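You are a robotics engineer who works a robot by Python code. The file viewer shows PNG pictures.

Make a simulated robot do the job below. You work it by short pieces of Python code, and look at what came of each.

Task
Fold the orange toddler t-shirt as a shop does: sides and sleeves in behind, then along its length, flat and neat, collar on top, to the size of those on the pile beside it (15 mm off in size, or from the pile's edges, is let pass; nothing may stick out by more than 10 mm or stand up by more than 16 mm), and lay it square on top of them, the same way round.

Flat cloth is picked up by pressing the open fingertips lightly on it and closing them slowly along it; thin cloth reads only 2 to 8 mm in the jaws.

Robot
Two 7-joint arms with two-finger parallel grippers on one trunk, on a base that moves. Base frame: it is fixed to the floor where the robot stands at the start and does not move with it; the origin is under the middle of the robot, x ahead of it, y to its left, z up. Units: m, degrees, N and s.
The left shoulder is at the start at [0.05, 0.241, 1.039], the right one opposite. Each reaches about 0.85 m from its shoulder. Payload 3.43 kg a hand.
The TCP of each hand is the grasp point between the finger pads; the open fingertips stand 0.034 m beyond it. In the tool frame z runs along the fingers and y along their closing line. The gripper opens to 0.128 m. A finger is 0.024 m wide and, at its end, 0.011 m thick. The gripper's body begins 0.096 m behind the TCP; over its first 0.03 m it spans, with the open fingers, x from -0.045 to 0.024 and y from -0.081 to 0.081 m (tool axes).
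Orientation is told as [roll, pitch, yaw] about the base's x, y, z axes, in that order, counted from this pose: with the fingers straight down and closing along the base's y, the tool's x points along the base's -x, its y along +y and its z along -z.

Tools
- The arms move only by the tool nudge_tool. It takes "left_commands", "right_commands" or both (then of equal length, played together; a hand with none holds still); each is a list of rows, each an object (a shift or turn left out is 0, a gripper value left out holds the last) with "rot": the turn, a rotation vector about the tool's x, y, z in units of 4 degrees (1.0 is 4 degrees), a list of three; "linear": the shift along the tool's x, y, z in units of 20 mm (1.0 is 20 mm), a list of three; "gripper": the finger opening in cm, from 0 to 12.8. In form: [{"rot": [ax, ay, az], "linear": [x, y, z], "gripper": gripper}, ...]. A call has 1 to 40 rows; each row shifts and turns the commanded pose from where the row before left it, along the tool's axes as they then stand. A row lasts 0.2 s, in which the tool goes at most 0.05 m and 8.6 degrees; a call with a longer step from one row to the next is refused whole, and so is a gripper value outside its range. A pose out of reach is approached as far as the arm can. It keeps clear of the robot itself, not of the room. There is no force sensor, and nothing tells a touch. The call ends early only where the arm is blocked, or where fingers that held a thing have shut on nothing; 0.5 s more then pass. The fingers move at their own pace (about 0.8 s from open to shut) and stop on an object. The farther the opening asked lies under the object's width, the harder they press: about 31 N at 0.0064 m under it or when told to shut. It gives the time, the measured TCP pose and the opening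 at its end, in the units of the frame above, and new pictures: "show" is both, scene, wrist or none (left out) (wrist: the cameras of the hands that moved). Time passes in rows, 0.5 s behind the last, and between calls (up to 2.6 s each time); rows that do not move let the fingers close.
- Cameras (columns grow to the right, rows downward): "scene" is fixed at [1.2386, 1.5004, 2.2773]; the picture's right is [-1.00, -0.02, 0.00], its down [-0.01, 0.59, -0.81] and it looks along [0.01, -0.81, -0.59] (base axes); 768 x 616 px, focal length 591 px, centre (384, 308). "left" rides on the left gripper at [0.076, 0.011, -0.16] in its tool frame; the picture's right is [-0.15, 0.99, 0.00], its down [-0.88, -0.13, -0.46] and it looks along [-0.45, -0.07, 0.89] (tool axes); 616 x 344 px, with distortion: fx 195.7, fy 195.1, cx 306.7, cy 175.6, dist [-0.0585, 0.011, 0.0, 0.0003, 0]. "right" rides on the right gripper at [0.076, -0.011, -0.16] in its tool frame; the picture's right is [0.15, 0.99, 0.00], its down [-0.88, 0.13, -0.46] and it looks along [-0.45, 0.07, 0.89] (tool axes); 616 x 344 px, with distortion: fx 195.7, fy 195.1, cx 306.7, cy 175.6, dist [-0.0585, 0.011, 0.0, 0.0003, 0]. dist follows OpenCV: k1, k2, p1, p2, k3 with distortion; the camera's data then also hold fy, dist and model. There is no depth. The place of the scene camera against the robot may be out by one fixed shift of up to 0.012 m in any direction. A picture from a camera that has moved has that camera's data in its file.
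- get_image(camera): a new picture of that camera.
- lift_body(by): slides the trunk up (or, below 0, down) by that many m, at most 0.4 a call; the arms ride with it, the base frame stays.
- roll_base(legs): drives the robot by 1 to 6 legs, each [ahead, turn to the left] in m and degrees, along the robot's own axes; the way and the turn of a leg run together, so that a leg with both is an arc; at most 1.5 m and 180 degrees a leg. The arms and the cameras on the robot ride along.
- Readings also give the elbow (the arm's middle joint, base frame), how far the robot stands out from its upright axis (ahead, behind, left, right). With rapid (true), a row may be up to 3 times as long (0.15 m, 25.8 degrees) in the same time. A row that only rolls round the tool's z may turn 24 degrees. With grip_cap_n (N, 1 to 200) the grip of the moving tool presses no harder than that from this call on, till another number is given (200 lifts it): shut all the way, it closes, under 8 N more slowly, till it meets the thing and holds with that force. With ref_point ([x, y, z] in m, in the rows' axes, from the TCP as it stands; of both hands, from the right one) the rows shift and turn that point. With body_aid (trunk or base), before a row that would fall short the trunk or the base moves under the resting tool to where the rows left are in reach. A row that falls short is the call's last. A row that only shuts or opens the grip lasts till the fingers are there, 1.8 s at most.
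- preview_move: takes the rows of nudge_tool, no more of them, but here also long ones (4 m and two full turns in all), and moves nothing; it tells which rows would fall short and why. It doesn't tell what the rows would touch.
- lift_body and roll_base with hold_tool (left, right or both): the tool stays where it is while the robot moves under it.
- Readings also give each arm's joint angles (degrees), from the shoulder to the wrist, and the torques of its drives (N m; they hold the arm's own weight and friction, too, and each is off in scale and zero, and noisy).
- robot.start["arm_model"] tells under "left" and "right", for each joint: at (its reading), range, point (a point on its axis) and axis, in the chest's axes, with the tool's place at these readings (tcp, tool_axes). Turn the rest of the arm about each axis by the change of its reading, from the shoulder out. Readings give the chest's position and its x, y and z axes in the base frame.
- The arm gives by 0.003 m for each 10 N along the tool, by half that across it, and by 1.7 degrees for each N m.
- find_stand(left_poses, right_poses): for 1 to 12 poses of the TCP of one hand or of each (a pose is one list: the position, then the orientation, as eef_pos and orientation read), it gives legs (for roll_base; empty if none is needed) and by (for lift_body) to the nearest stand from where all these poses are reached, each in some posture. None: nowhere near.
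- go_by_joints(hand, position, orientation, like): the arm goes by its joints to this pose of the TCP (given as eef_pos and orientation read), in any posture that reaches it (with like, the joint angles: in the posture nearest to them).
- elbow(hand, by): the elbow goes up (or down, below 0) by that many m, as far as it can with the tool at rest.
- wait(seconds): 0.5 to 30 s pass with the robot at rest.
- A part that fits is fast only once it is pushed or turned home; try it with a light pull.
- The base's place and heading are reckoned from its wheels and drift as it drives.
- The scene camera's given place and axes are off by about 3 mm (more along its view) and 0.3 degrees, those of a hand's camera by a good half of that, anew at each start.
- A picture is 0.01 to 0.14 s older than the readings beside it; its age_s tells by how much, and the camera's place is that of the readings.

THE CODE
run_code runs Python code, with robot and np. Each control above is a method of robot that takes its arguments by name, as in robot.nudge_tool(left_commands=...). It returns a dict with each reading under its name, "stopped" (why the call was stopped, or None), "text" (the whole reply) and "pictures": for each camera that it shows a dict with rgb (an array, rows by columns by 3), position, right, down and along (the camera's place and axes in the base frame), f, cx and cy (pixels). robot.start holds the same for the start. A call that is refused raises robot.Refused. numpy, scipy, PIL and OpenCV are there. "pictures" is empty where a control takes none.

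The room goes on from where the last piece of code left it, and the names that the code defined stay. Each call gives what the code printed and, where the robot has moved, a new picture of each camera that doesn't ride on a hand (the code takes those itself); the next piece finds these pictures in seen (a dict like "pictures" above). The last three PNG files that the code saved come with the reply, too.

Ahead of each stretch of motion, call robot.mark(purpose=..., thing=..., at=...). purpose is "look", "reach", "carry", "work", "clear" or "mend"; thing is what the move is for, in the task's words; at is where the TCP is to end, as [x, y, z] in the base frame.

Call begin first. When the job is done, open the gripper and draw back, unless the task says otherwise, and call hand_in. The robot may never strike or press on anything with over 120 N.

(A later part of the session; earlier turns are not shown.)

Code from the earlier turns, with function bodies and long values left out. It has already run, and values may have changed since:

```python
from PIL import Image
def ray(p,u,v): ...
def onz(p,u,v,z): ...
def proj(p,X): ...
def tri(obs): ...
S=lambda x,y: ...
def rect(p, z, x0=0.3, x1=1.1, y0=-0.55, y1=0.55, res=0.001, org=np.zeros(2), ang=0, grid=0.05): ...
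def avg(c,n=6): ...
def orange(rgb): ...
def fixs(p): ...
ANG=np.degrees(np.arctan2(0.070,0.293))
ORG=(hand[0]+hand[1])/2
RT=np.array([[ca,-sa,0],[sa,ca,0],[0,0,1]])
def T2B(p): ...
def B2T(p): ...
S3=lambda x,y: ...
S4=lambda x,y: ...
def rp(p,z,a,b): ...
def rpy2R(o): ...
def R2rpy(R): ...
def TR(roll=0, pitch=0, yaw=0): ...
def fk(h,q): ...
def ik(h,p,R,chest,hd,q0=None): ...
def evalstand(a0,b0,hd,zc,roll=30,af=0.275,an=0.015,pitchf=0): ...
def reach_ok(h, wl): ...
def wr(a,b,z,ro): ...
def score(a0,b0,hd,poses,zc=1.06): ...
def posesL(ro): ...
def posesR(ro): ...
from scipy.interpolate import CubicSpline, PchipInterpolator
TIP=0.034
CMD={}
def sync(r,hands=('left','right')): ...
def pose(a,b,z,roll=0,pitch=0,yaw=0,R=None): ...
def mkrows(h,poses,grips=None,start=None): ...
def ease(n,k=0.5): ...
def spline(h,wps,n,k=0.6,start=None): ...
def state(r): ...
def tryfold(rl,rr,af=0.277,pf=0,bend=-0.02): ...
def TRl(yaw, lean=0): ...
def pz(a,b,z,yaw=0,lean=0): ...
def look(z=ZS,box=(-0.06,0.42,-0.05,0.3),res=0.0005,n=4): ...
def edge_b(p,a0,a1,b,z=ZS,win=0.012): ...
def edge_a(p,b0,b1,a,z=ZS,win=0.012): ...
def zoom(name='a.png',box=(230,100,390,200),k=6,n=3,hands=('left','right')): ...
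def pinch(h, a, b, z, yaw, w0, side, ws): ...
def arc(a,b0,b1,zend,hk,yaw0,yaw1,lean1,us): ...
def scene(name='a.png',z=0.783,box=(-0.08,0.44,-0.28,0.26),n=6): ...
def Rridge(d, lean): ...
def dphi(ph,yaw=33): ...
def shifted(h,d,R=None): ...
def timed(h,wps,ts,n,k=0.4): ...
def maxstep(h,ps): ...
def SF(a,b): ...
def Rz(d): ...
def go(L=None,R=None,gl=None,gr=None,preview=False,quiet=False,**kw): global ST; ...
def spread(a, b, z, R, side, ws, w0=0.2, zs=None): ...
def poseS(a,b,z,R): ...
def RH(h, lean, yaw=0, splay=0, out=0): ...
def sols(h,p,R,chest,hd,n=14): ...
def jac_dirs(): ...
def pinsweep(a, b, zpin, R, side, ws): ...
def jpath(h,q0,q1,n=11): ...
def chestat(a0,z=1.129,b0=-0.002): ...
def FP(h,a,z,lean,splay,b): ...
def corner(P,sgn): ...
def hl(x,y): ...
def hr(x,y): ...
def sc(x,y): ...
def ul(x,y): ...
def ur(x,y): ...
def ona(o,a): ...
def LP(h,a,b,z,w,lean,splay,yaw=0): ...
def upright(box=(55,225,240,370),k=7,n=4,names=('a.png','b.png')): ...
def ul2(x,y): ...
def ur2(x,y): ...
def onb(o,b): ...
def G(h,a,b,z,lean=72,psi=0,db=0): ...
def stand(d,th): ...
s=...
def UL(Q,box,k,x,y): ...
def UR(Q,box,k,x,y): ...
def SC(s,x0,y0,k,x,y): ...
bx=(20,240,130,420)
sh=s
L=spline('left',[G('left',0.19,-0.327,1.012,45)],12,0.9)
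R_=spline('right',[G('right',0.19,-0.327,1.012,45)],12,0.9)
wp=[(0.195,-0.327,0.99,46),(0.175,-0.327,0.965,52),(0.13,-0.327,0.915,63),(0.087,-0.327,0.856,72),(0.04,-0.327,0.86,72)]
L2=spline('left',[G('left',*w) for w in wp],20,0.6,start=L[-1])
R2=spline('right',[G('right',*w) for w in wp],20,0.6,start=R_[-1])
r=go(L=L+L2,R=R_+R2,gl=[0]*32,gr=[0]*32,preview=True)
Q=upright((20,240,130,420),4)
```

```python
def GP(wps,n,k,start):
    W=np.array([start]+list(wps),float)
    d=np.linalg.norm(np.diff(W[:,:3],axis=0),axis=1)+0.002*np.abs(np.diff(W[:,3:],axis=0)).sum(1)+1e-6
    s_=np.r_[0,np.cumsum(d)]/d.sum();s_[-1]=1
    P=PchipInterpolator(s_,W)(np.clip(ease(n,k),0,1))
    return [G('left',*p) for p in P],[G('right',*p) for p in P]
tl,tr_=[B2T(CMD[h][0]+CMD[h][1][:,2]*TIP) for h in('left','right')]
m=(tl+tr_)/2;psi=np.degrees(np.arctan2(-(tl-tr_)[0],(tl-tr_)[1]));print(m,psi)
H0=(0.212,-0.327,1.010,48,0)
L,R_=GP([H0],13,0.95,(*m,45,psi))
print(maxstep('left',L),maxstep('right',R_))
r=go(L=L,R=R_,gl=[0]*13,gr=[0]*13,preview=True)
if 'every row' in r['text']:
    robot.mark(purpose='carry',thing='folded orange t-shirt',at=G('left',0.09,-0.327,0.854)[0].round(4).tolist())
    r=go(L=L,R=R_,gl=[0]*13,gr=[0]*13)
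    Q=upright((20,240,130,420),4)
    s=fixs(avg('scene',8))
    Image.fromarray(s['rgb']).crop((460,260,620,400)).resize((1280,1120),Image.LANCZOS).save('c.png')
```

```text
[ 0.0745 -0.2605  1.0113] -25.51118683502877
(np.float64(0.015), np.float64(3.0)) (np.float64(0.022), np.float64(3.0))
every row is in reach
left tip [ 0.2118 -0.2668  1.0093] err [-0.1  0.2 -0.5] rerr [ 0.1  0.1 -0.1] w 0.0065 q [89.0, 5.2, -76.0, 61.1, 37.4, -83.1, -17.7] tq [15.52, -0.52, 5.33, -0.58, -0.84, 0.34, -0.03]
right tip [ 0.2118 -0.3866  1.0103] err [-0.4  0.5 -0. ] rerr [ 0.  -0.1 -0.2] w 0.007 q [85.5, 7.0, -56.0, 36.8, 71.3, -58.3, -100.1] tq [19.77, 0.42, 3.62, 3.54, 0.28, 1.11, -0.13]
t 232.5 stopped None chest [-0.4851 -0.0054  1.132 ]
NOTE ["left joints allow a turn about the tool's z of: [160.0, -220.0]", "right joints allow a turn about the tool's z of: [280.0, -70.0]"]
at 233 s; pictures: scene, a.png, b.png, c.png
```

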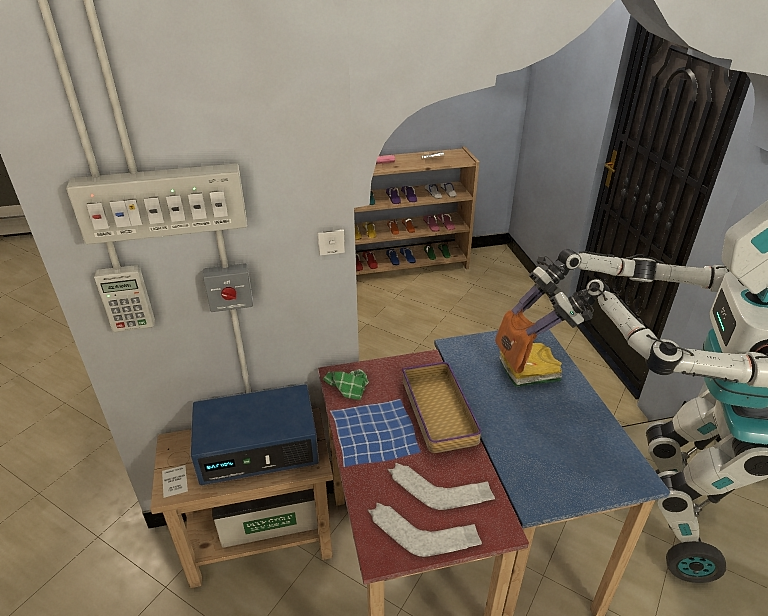

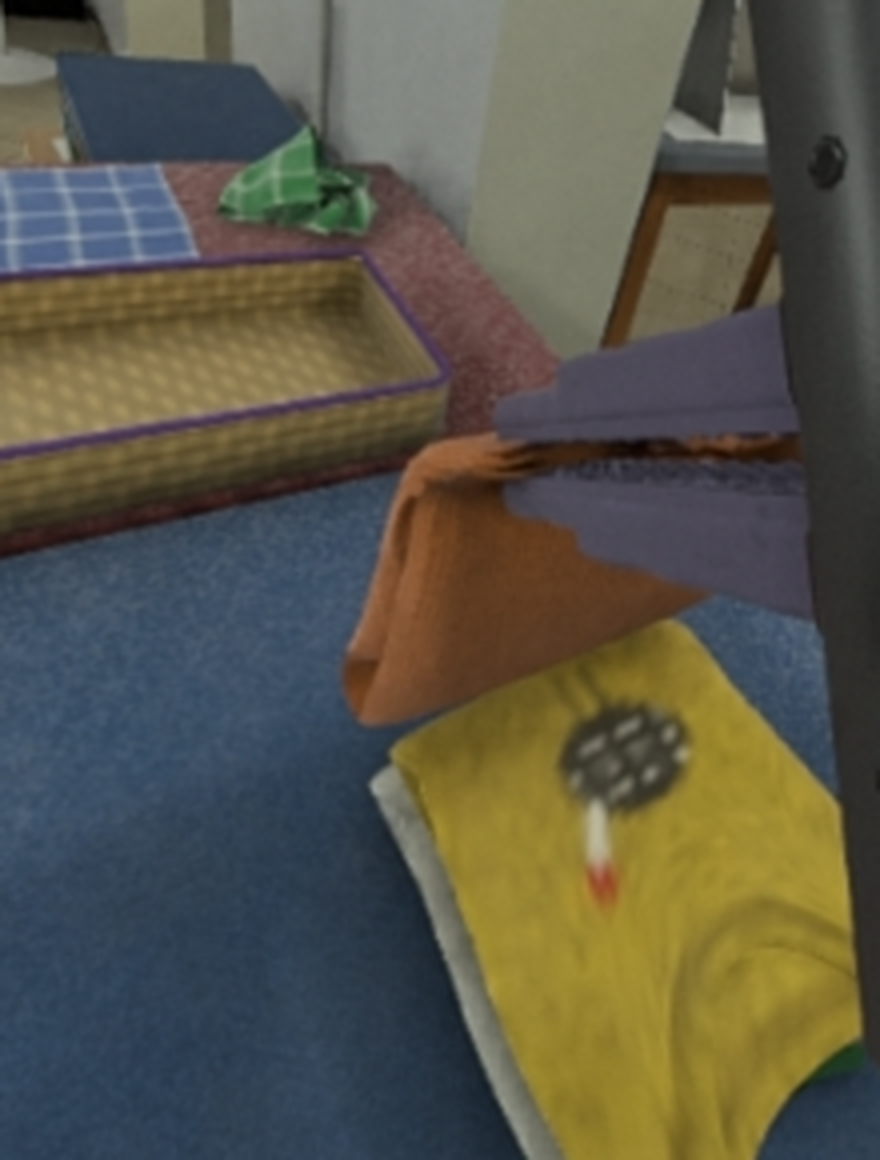

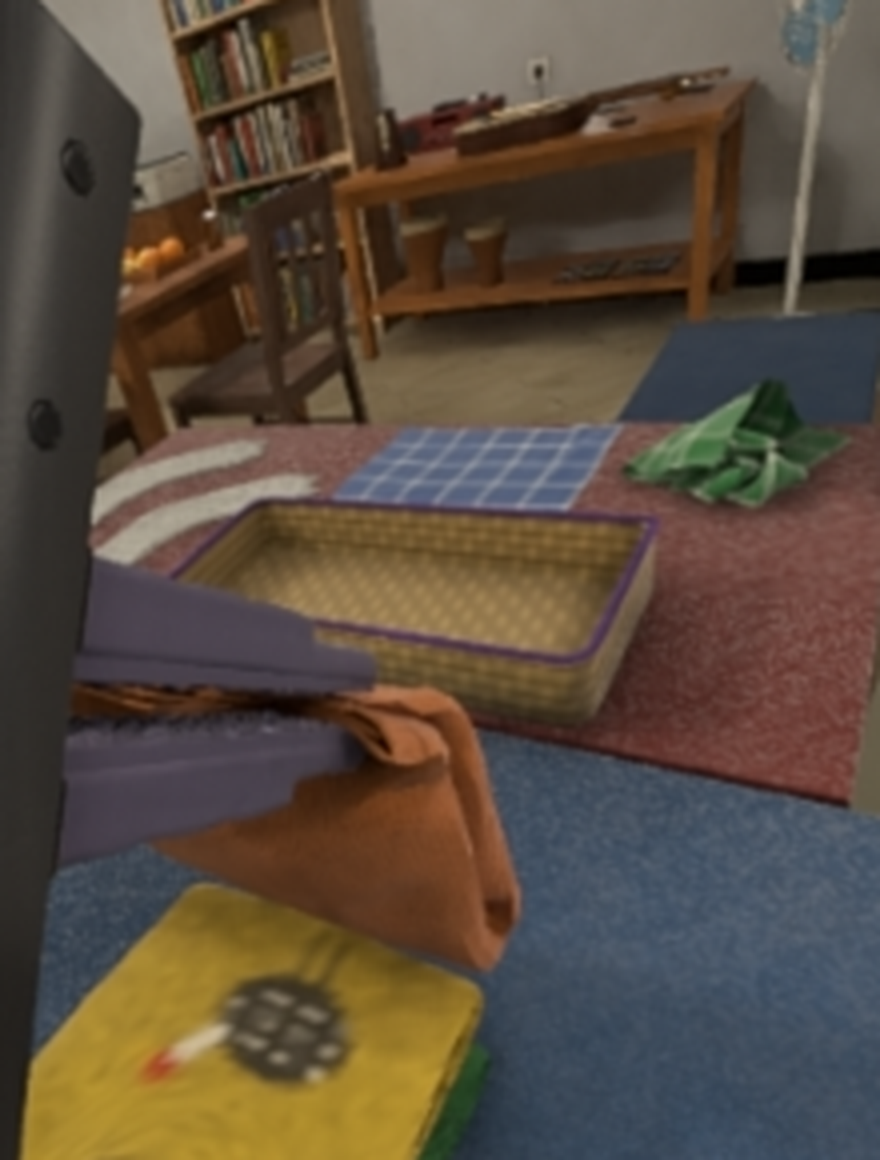

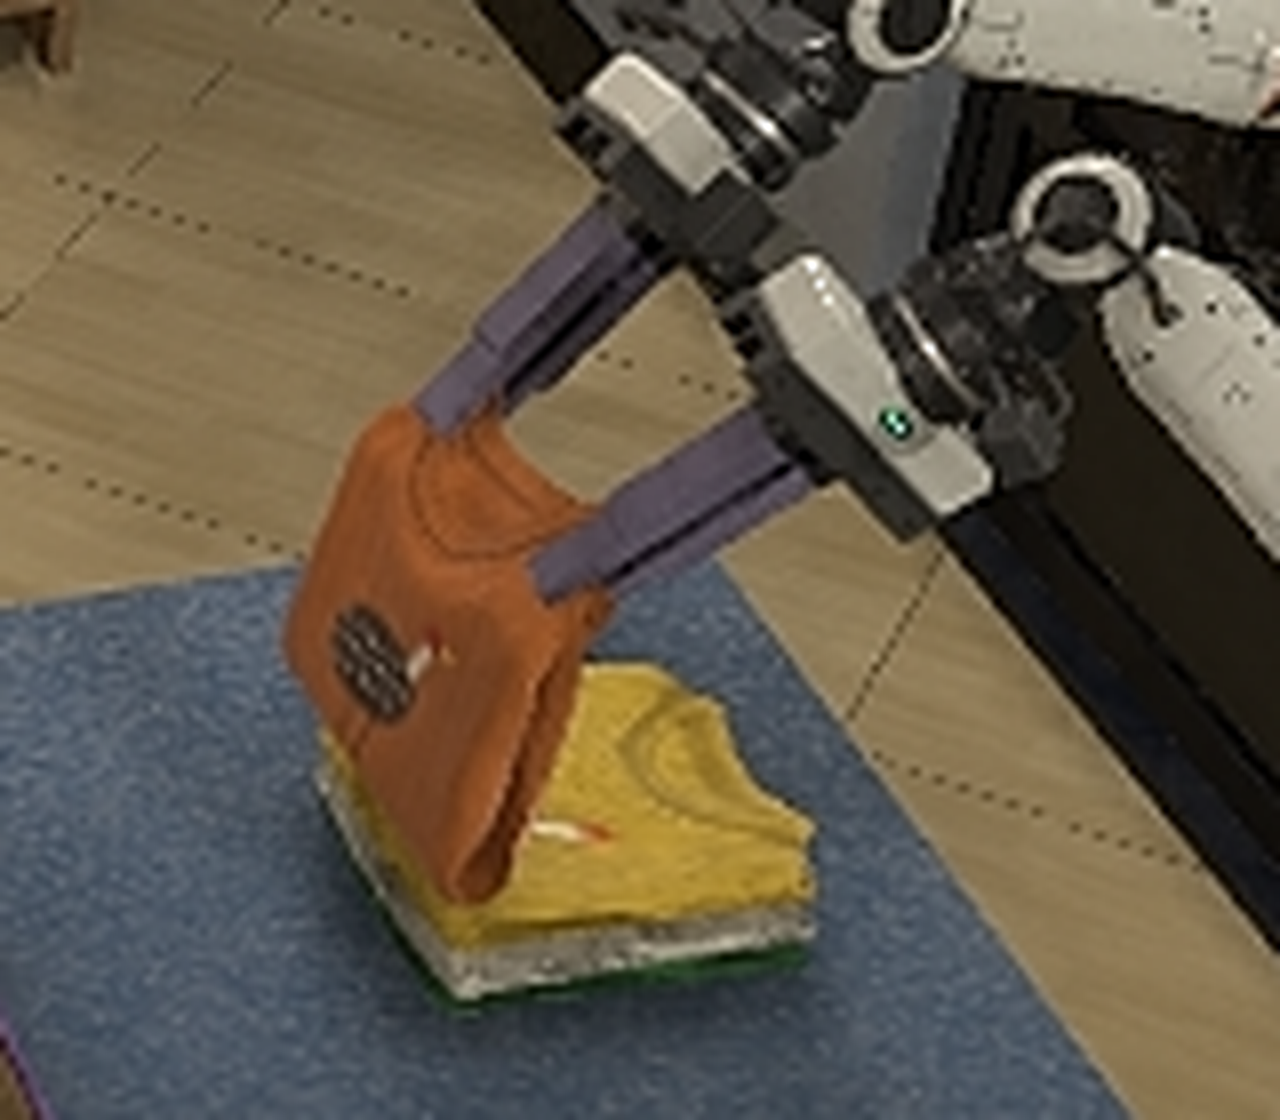

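```python
for nm,o in {'farL':[UL(Q,bx,4,392,750),UR(Q,bx,4,195,887)],'farR':[UL(Q,bx,4,675,620),UR(Q,bx,4,483,993)],'head':[UL(Q,bx,4,603,885),UR(Q,bx,4,158,1067)],'disc':[UL(Q,bx,4,625,757),UR(Q,bx,4,285,1028)]}.items():
    X,e=tri(o);print(nm,B2T(X),e)
Bm=-0.3275
wp=[(0.210,Bm,0.993,48,0),(0.193,Bm,0.982,51,0),(0.160,Bm,0.962,57,0),(0.127,Bm,0.928,64,0),(0.103,Bm,0.886,70,0),(0.092,Bm,0.8555,72,0)]
L,R_=GP(wp,20,0.7,H0)
print(maxstep('left',L))
r=go(L=L,R=R_,gl=[0]*20,gr=[0]*20,preview=True)
if 'every row' in r['text']:
    robot.mark(purpose='carry',thing='folded orange t-shirt',at=L[-1][0].round(4).tolist())
    r=go(L=L,R=R_,gl=[0]*20,gr=[0]*20)
    Q=upright((55,225,230,390))
    s=fixs(avg('scene',8))
    A=rect(s,0.85,0.0,0.30,-0.45,-0.16,0.0004,ORG,ANG,0.02)
    Image.fromarray(np.hstack([A,np.array(Image.fromarray(s['rgb']).crop((485,318,585,393)).resize((1000,A.shape[0]),Image.LANCZOS))])).save('c.png')
```

```text
farL [ 0.236  -0.2464  0.8291] [0.0, 0.0]
farR [ 0.2405 -0.403   0.8319] [0.0006, 0.0006]
head [ 0.1483 -0.2947  0.8342] [0.0011, 0.0011]
disc [ 0.1894 -0.3345  0.8317] [0.0012, 0.0012]
(np.float64(0.015), np.float64(2.0))
every row is in reach
left tip [ 0.0916 -0.2678  0.8559] err [-0.5 -0.4  0.4] rerr [ 0.2 -0.3  0.1] w 0.0065 q [70.2, 0.9, -102.7, 80.5, 2.1, -95.9, 18.0] tq [11.26, -1.58, 5.45, -0.61, -0.8, -0.29, 0.03]
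right tip [ 0.0918 -0.3877  0.8568] err [-0.2 -0.3  1.1] rerr [0.1 0.2 0.1] w 0.007 q [42.7, 36.8, -54.9, 87.6, 42.5, -18.8, -77.8] tq [14.07, 3.51, 5.8, 2.95, 0.15, 0.95, -0.2]
t 237.2 stopped None chest [-0.4854 -0.0053  1.1325]
NOTE ["left joints allow a turn about the tool's z of: [180.0, -190.0]", "right joints allow a turn about the tool's z of: [240.0, -240.0]"]
at 237 s; pictures: scene, a.png, b.png, c.png
```

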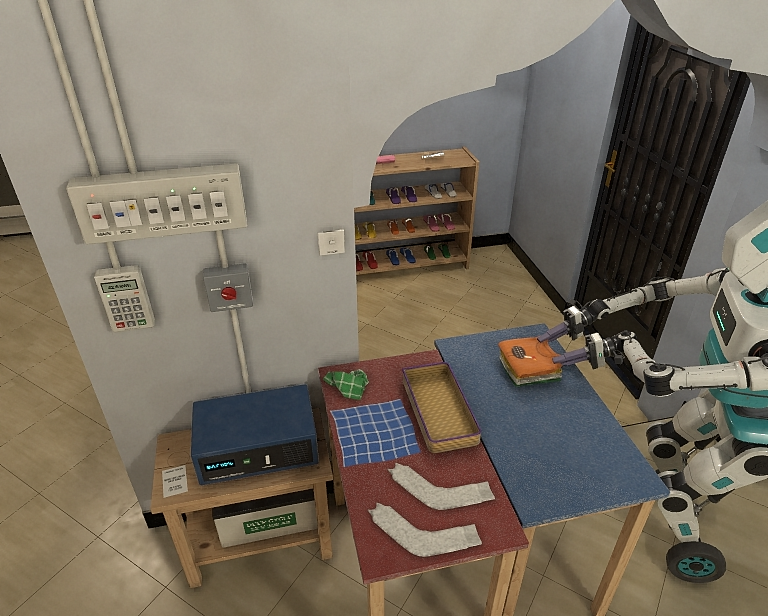

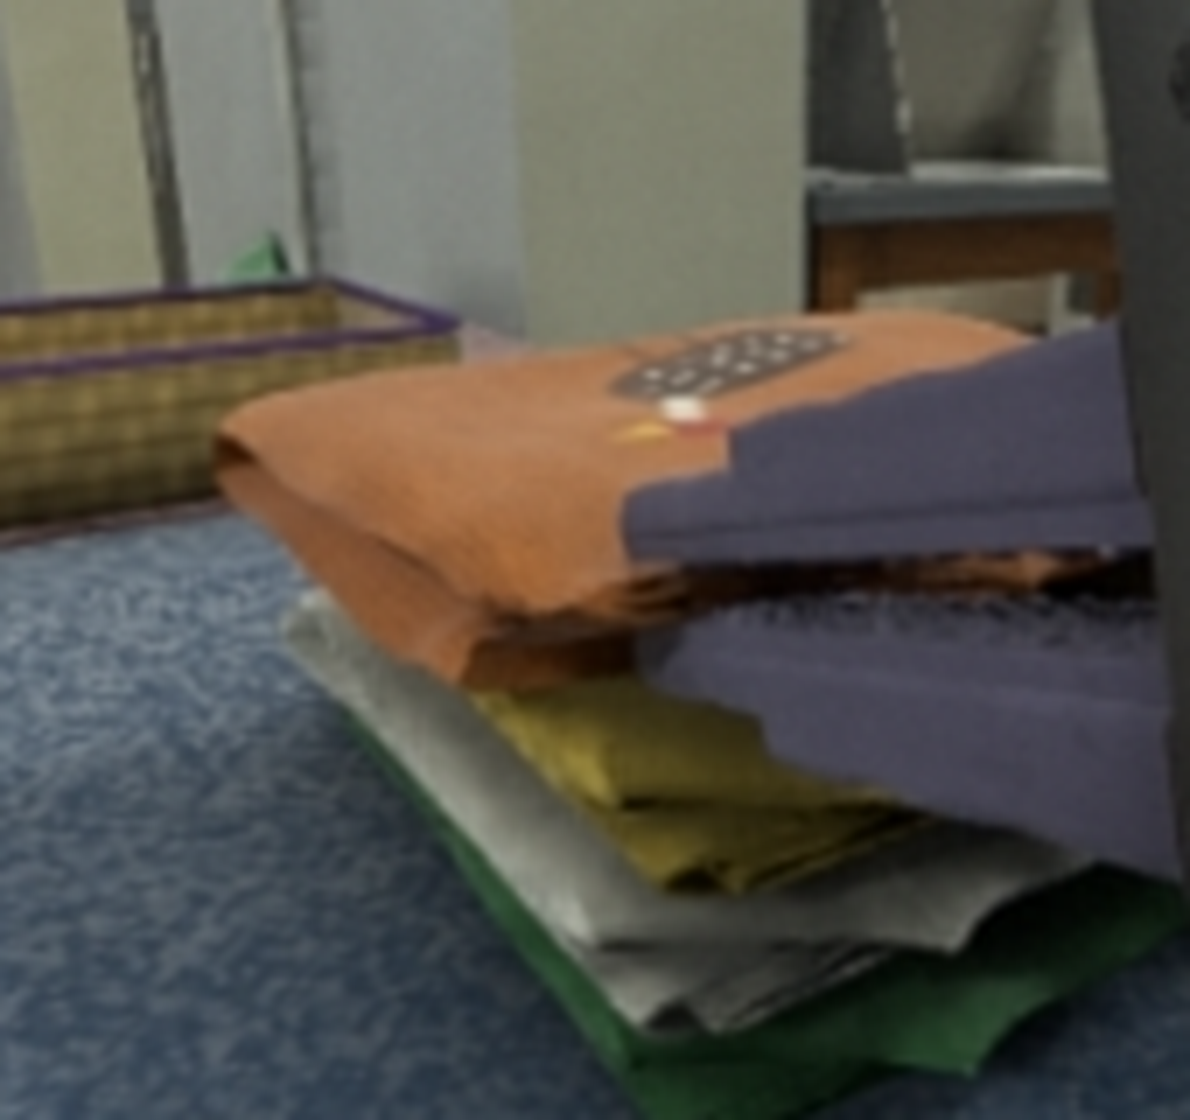

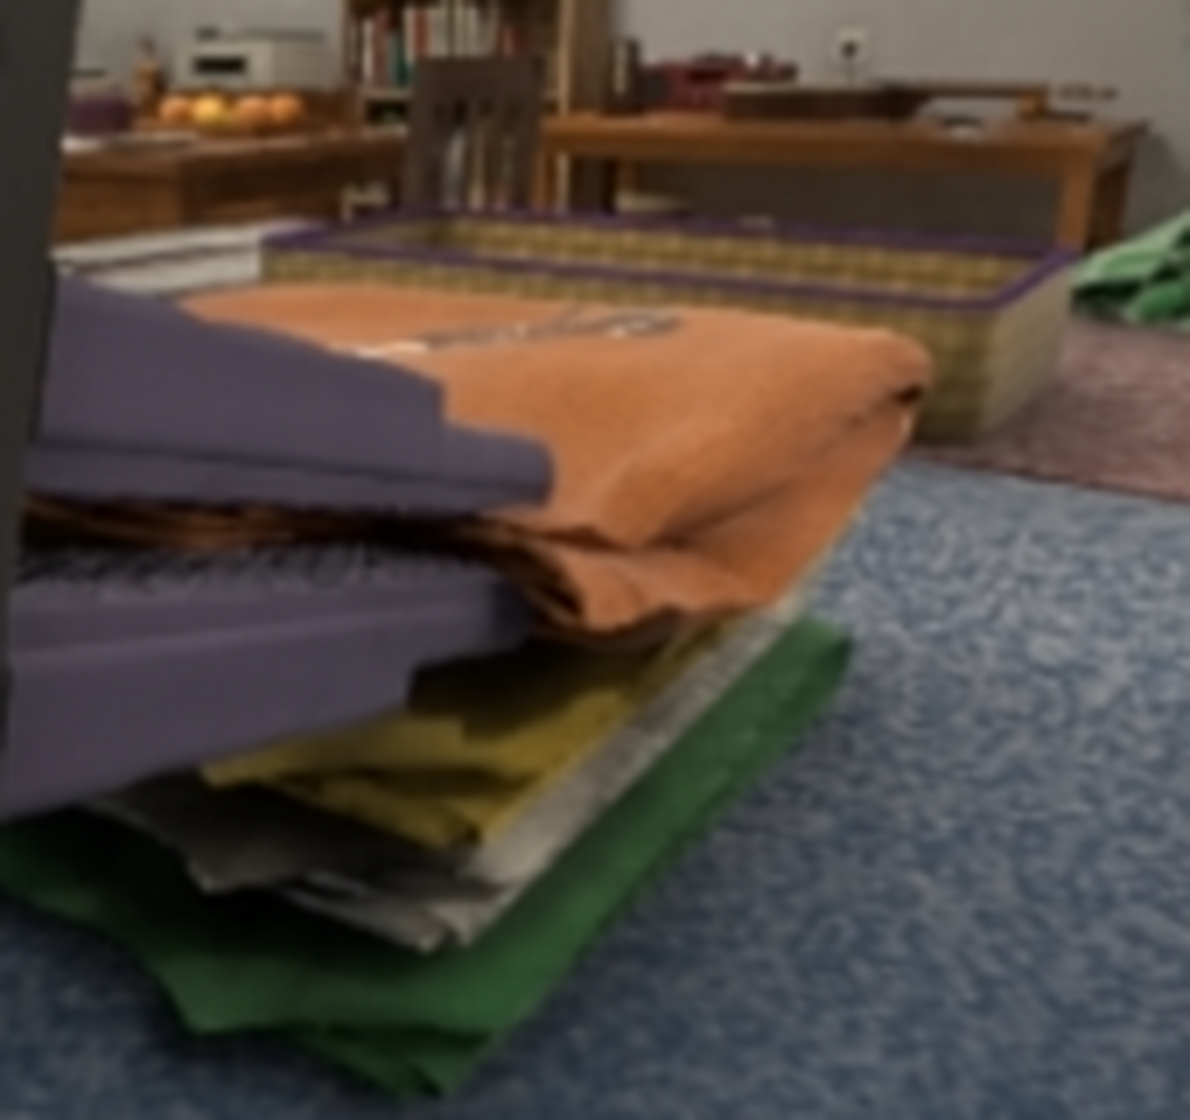

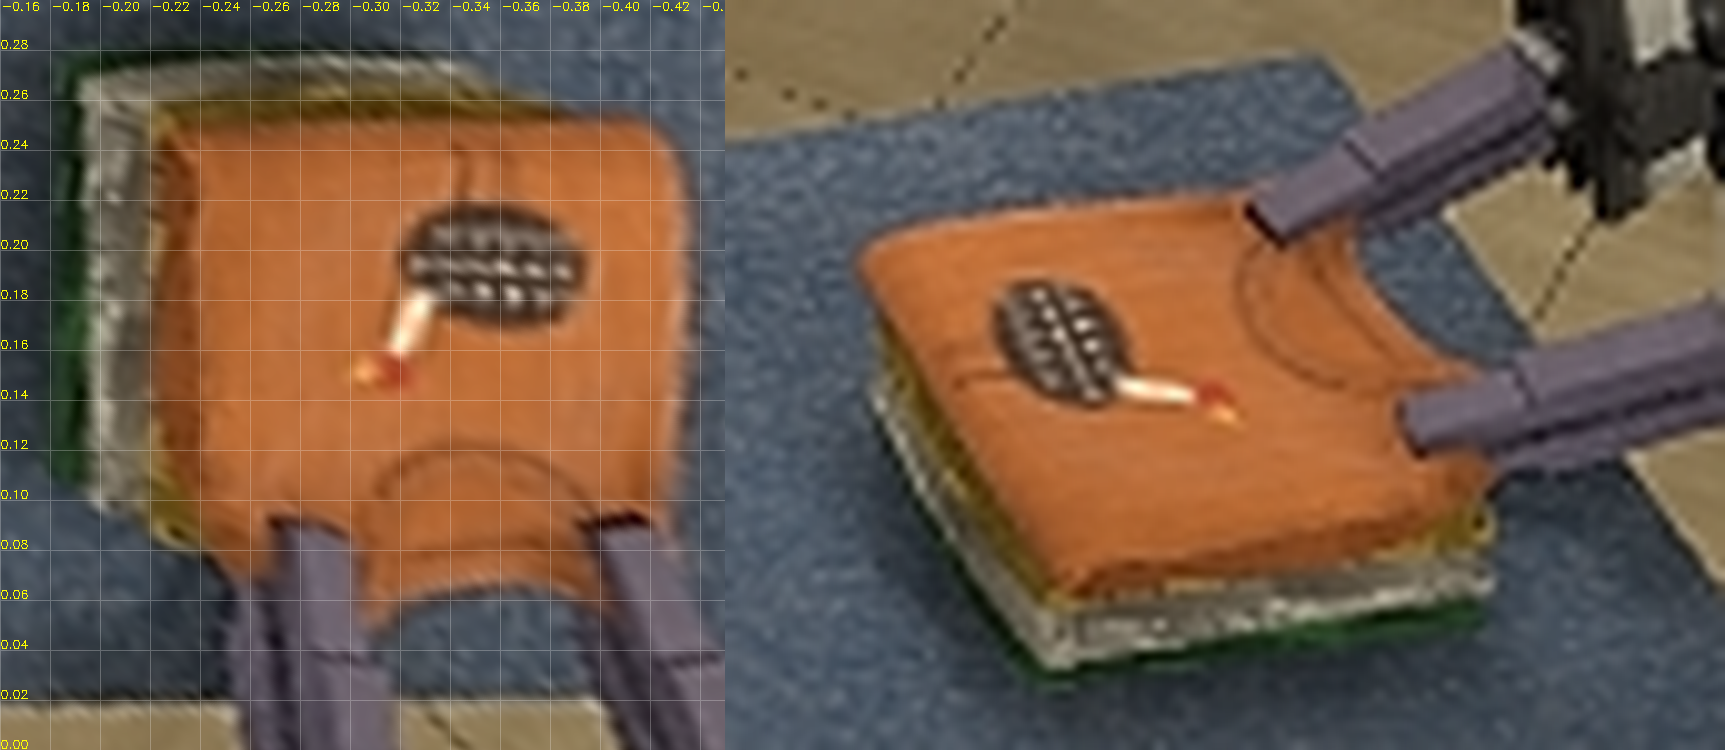

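```python
def s2(s):
    q=dict(s);q['position']=np.array(s['position'])+RT@np.array([-0.005,0.0055,0]);return q
S=s2(s);b2=(55,225,230,390)
for nm,o in {'foldL':[UL(Q,b2,7,215,455),SC(S,485,318,10,340,590)],'foldR':[UR(Q,b2,7,922,390),SC(S,485,318,10,135,268)],'disc':[UL(Q,b2,7,730,365),SC(S,485,318,10,337,343)],'discR':[UR(Q,b2,7,580,325),SC(S,485,318,10,337,343)],'beak':[UL(Q,b2,7,640,432),SC(S,485,318,10,503,418)],
  'greyL':[UL(Q,b2,7,285,630),SC(S,485,318,10,330,668)]}.items():
    X,e=tri(o);print(nm,B2T(X),e)
print('left side bottom',[onb(UL(Q,b2,7,455,683),b) for b in(-0.232,-0.237,-0.242)])
print('yellow Lsh',onb(UL(Q,b2,7,615,805),-0.2404),'yellow Lhem',onb(UL(Q,b2,7,665,888),-0.2411))
print('right hem corner',[onb(UR(Q,b2,7,590,630),b) for b in(-0.41,-0.415,-0.42)])
```

```text
foldL [ 0.24   -0.2286  0.8485] [0.0024, 0.0024]
foldR [ 0.2471 -0.4104  0.8509] [0.0014, 0.0014]
disc [ 0.197  -0.3374  0.8645] [0.0011, 0.0011]
discR [ 0.1989 -0.3428  0.8646] [0.0056, 0.0056]
beak [ 0.153  -0.288   0.8628] [0.0021, 0.0021]
greyL [ 0.2352 -0.2361  0.8053] [0.0042, 0.0042]
left side bottom [array([ 0.1075, -0.232 ,  0.8429]), array([ 0.1212, -0.237 ,  0.8367]), array([ 0.1349, -0.242 ,  0.8305])]
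yellow Lsh [ 0.0738 -0.2404  0.8349] yellow Lhem [ 0.0621 -0.2411  0.8277]
right hem corner [array([ 0.0873, -0.41  ,  0.8489]), array([ 0.0773, -0.415 ,  0.8536]), array([ 0.0674, -0.42  ,  0.8584])]
at 237 s; pictures: none, as the robot has not moved
```

```python
def opened(h,P,w,w0=0.7):
    p,R=P;up=R[:,1]*(1 if R[2,1]>0 else -1);return (p+up*(w-w0)/200,R)
ws=[1.4,2.1,2.8,3.5,3.5,3.5]
P0={h:G(h,0.091,-0.328,0.854,72) for h in CMD}
L=[opened('left',P0['left'],w) for w in [0.7]+ws[:-1]];R_=[opened('right',P0['right'],w) for w in [0.7]+ws[:-1]]
u=ease(11,0.7)
L+=[opened('left',G('left',0.091-0.066*t,-0.328,0.854,72,0,0.010*t),3.5) for t in u]
R_+=[opened('right',G('right',0.091-0.066*t,-0.328,0.854,72,0,0.010*t),3.5) for t in u]
g=ws+[3.5]*11
r=go(L=L,R=R_,gl=g,gr=g,preview=True)
if 'every row' in r['text']:
    robot.mark(purpose='clear',thing='folded orange t-shirt',at=L[-1][0].round(4).tolist())
    r=go(L=L,R=R_,gl=g,gr=g)
    Q=upright((45,225,220,370))
    s=fixs(avg('scene',8));S=s2(s)
    A=rect(S,0.855,0.0,0.30,-0.45,-0.16,0.0004,ORG,ANG,0.02)
    Image.fromarray(np.hstack([A,np.array(Image.fromarray(s['rgb']).crop((485,318,585,393)).resize((1000,A.shape[0]),Image.LANCZOS))])).save('c.png')
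```

```text
every row is in reach
left tip [ 0.0291 -0.2584  0.8673] err [-0.2  0.4  0.3] rerr [-0.1  0.1 -0. ] w 0.0354 q [69.5, -1.0, -103.0, 90.2, 2.4, -107.3, 19.0] tq [10.59, -3.33, 5.47, 0.04, -1.01, -0.46, -0.02]
right tip [ 0.0291 -0.3976  0.8682] err [-0.2 -0.4  0.4] rerr [ 0.2 -0.4  0.2] w 0.0351 q [34.4, 47.2, -49.6, 101.4, 39.3, -19.5, -73.0] tq [11.7, 4.72, 6.19, 3.51, 0.1, 1.15, -0.17]
t 241.0 stopped None chest [-0.4852 -0.0053  1.1314]
NOTE ["left joints allow a turn about the tool's z of: [160.0, -190.0]", "right joints allow a turn about the tool's z of: [240.0, -240.0]"]
at 241 s; pictures: scene, a.png, b.png, c.png
```

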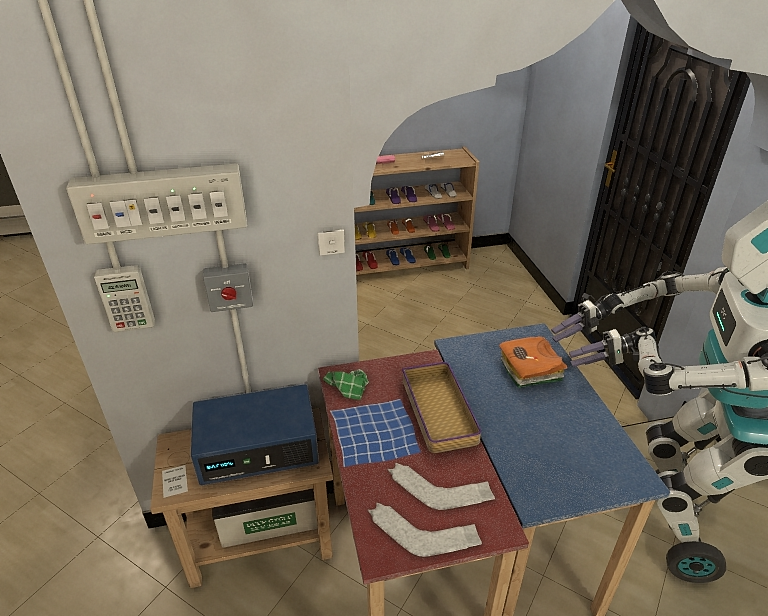

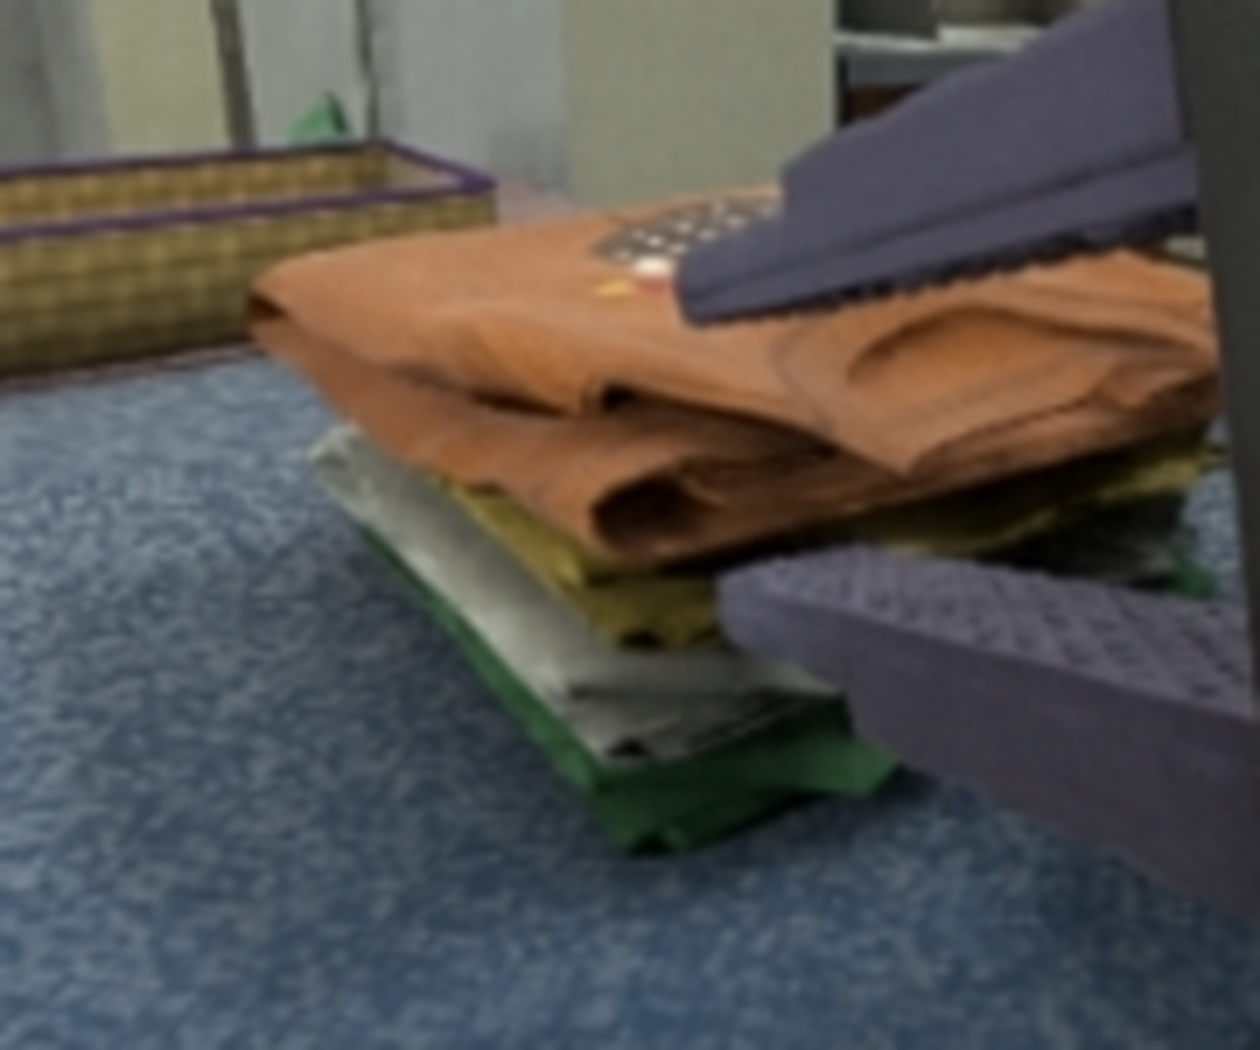

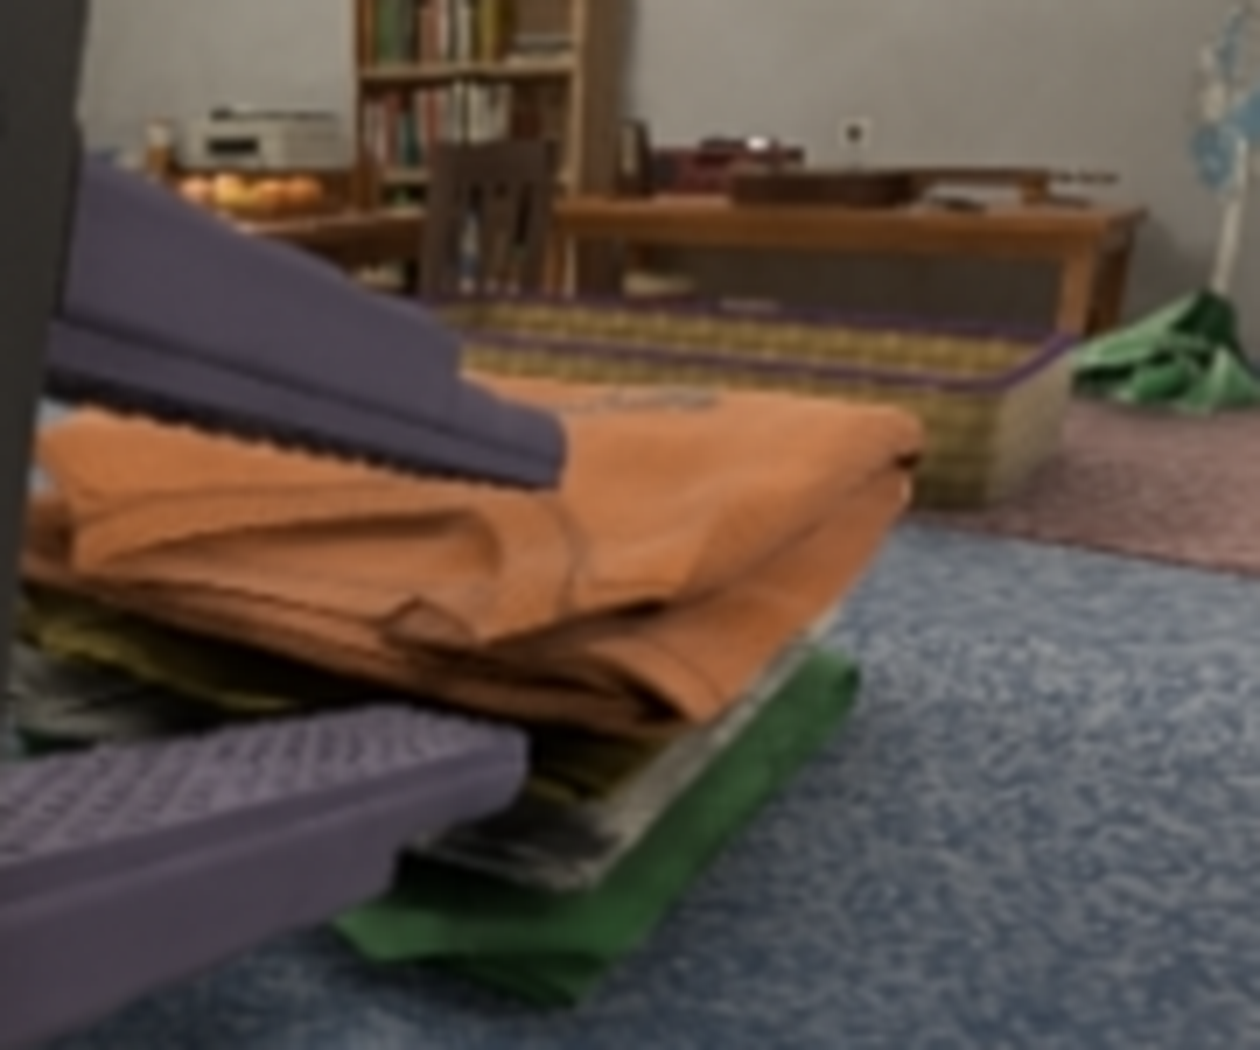

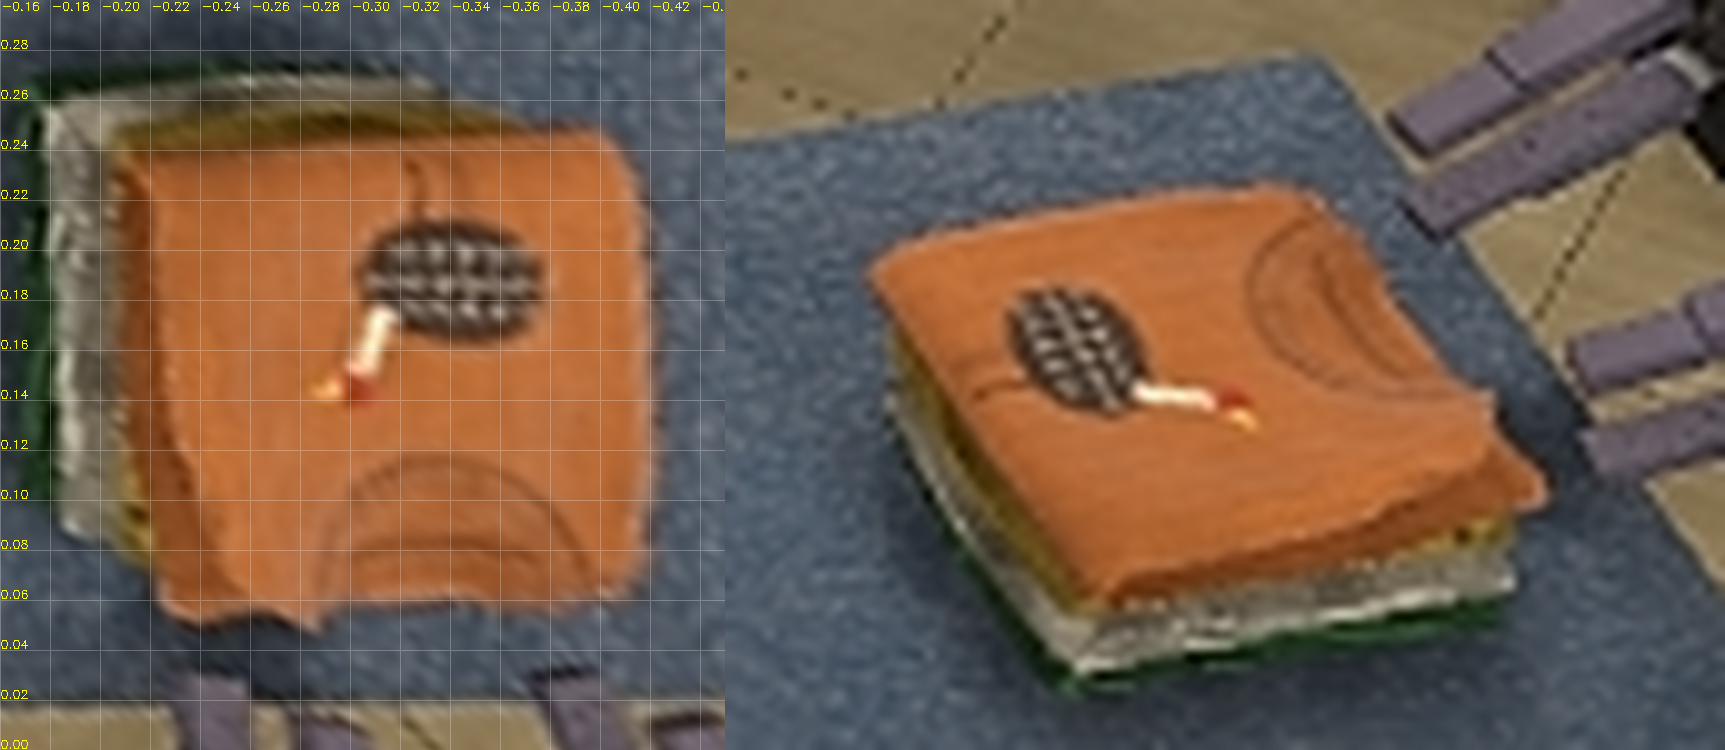

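```python
Q={c:avg(c,8) for c in('left','right')};s=fixs(avg('scene',12));S=s2(s)
b3=(60,225,250,360)
for (c,rot),nm in zip((('left',1),('right',-1)),('a.png','b.png')):
    im=np.rot90(Q[c]['rgb'][b3[0]:b3[1],b3[2]:b3[3]],rot).astype(float)
    im=(255*(im/255)**0.7).astype(np.uint8)
    Image.fromarray(np.ascontiguousarray(im)).resize((im.shape[1]*9,im.shape[0]*9),Image.BICUBIC).save(nm)
Image.fromarray(np.vstack([np.array(Image.fromarray(p['rgb']).crop((490,330,580,392)).resize((90*11,62*11),Image.LANCZOS)) for p in(sh,s)])).save('c.png')
```

```text
at 241 s; pictures: a.png, b.png, c.png
```

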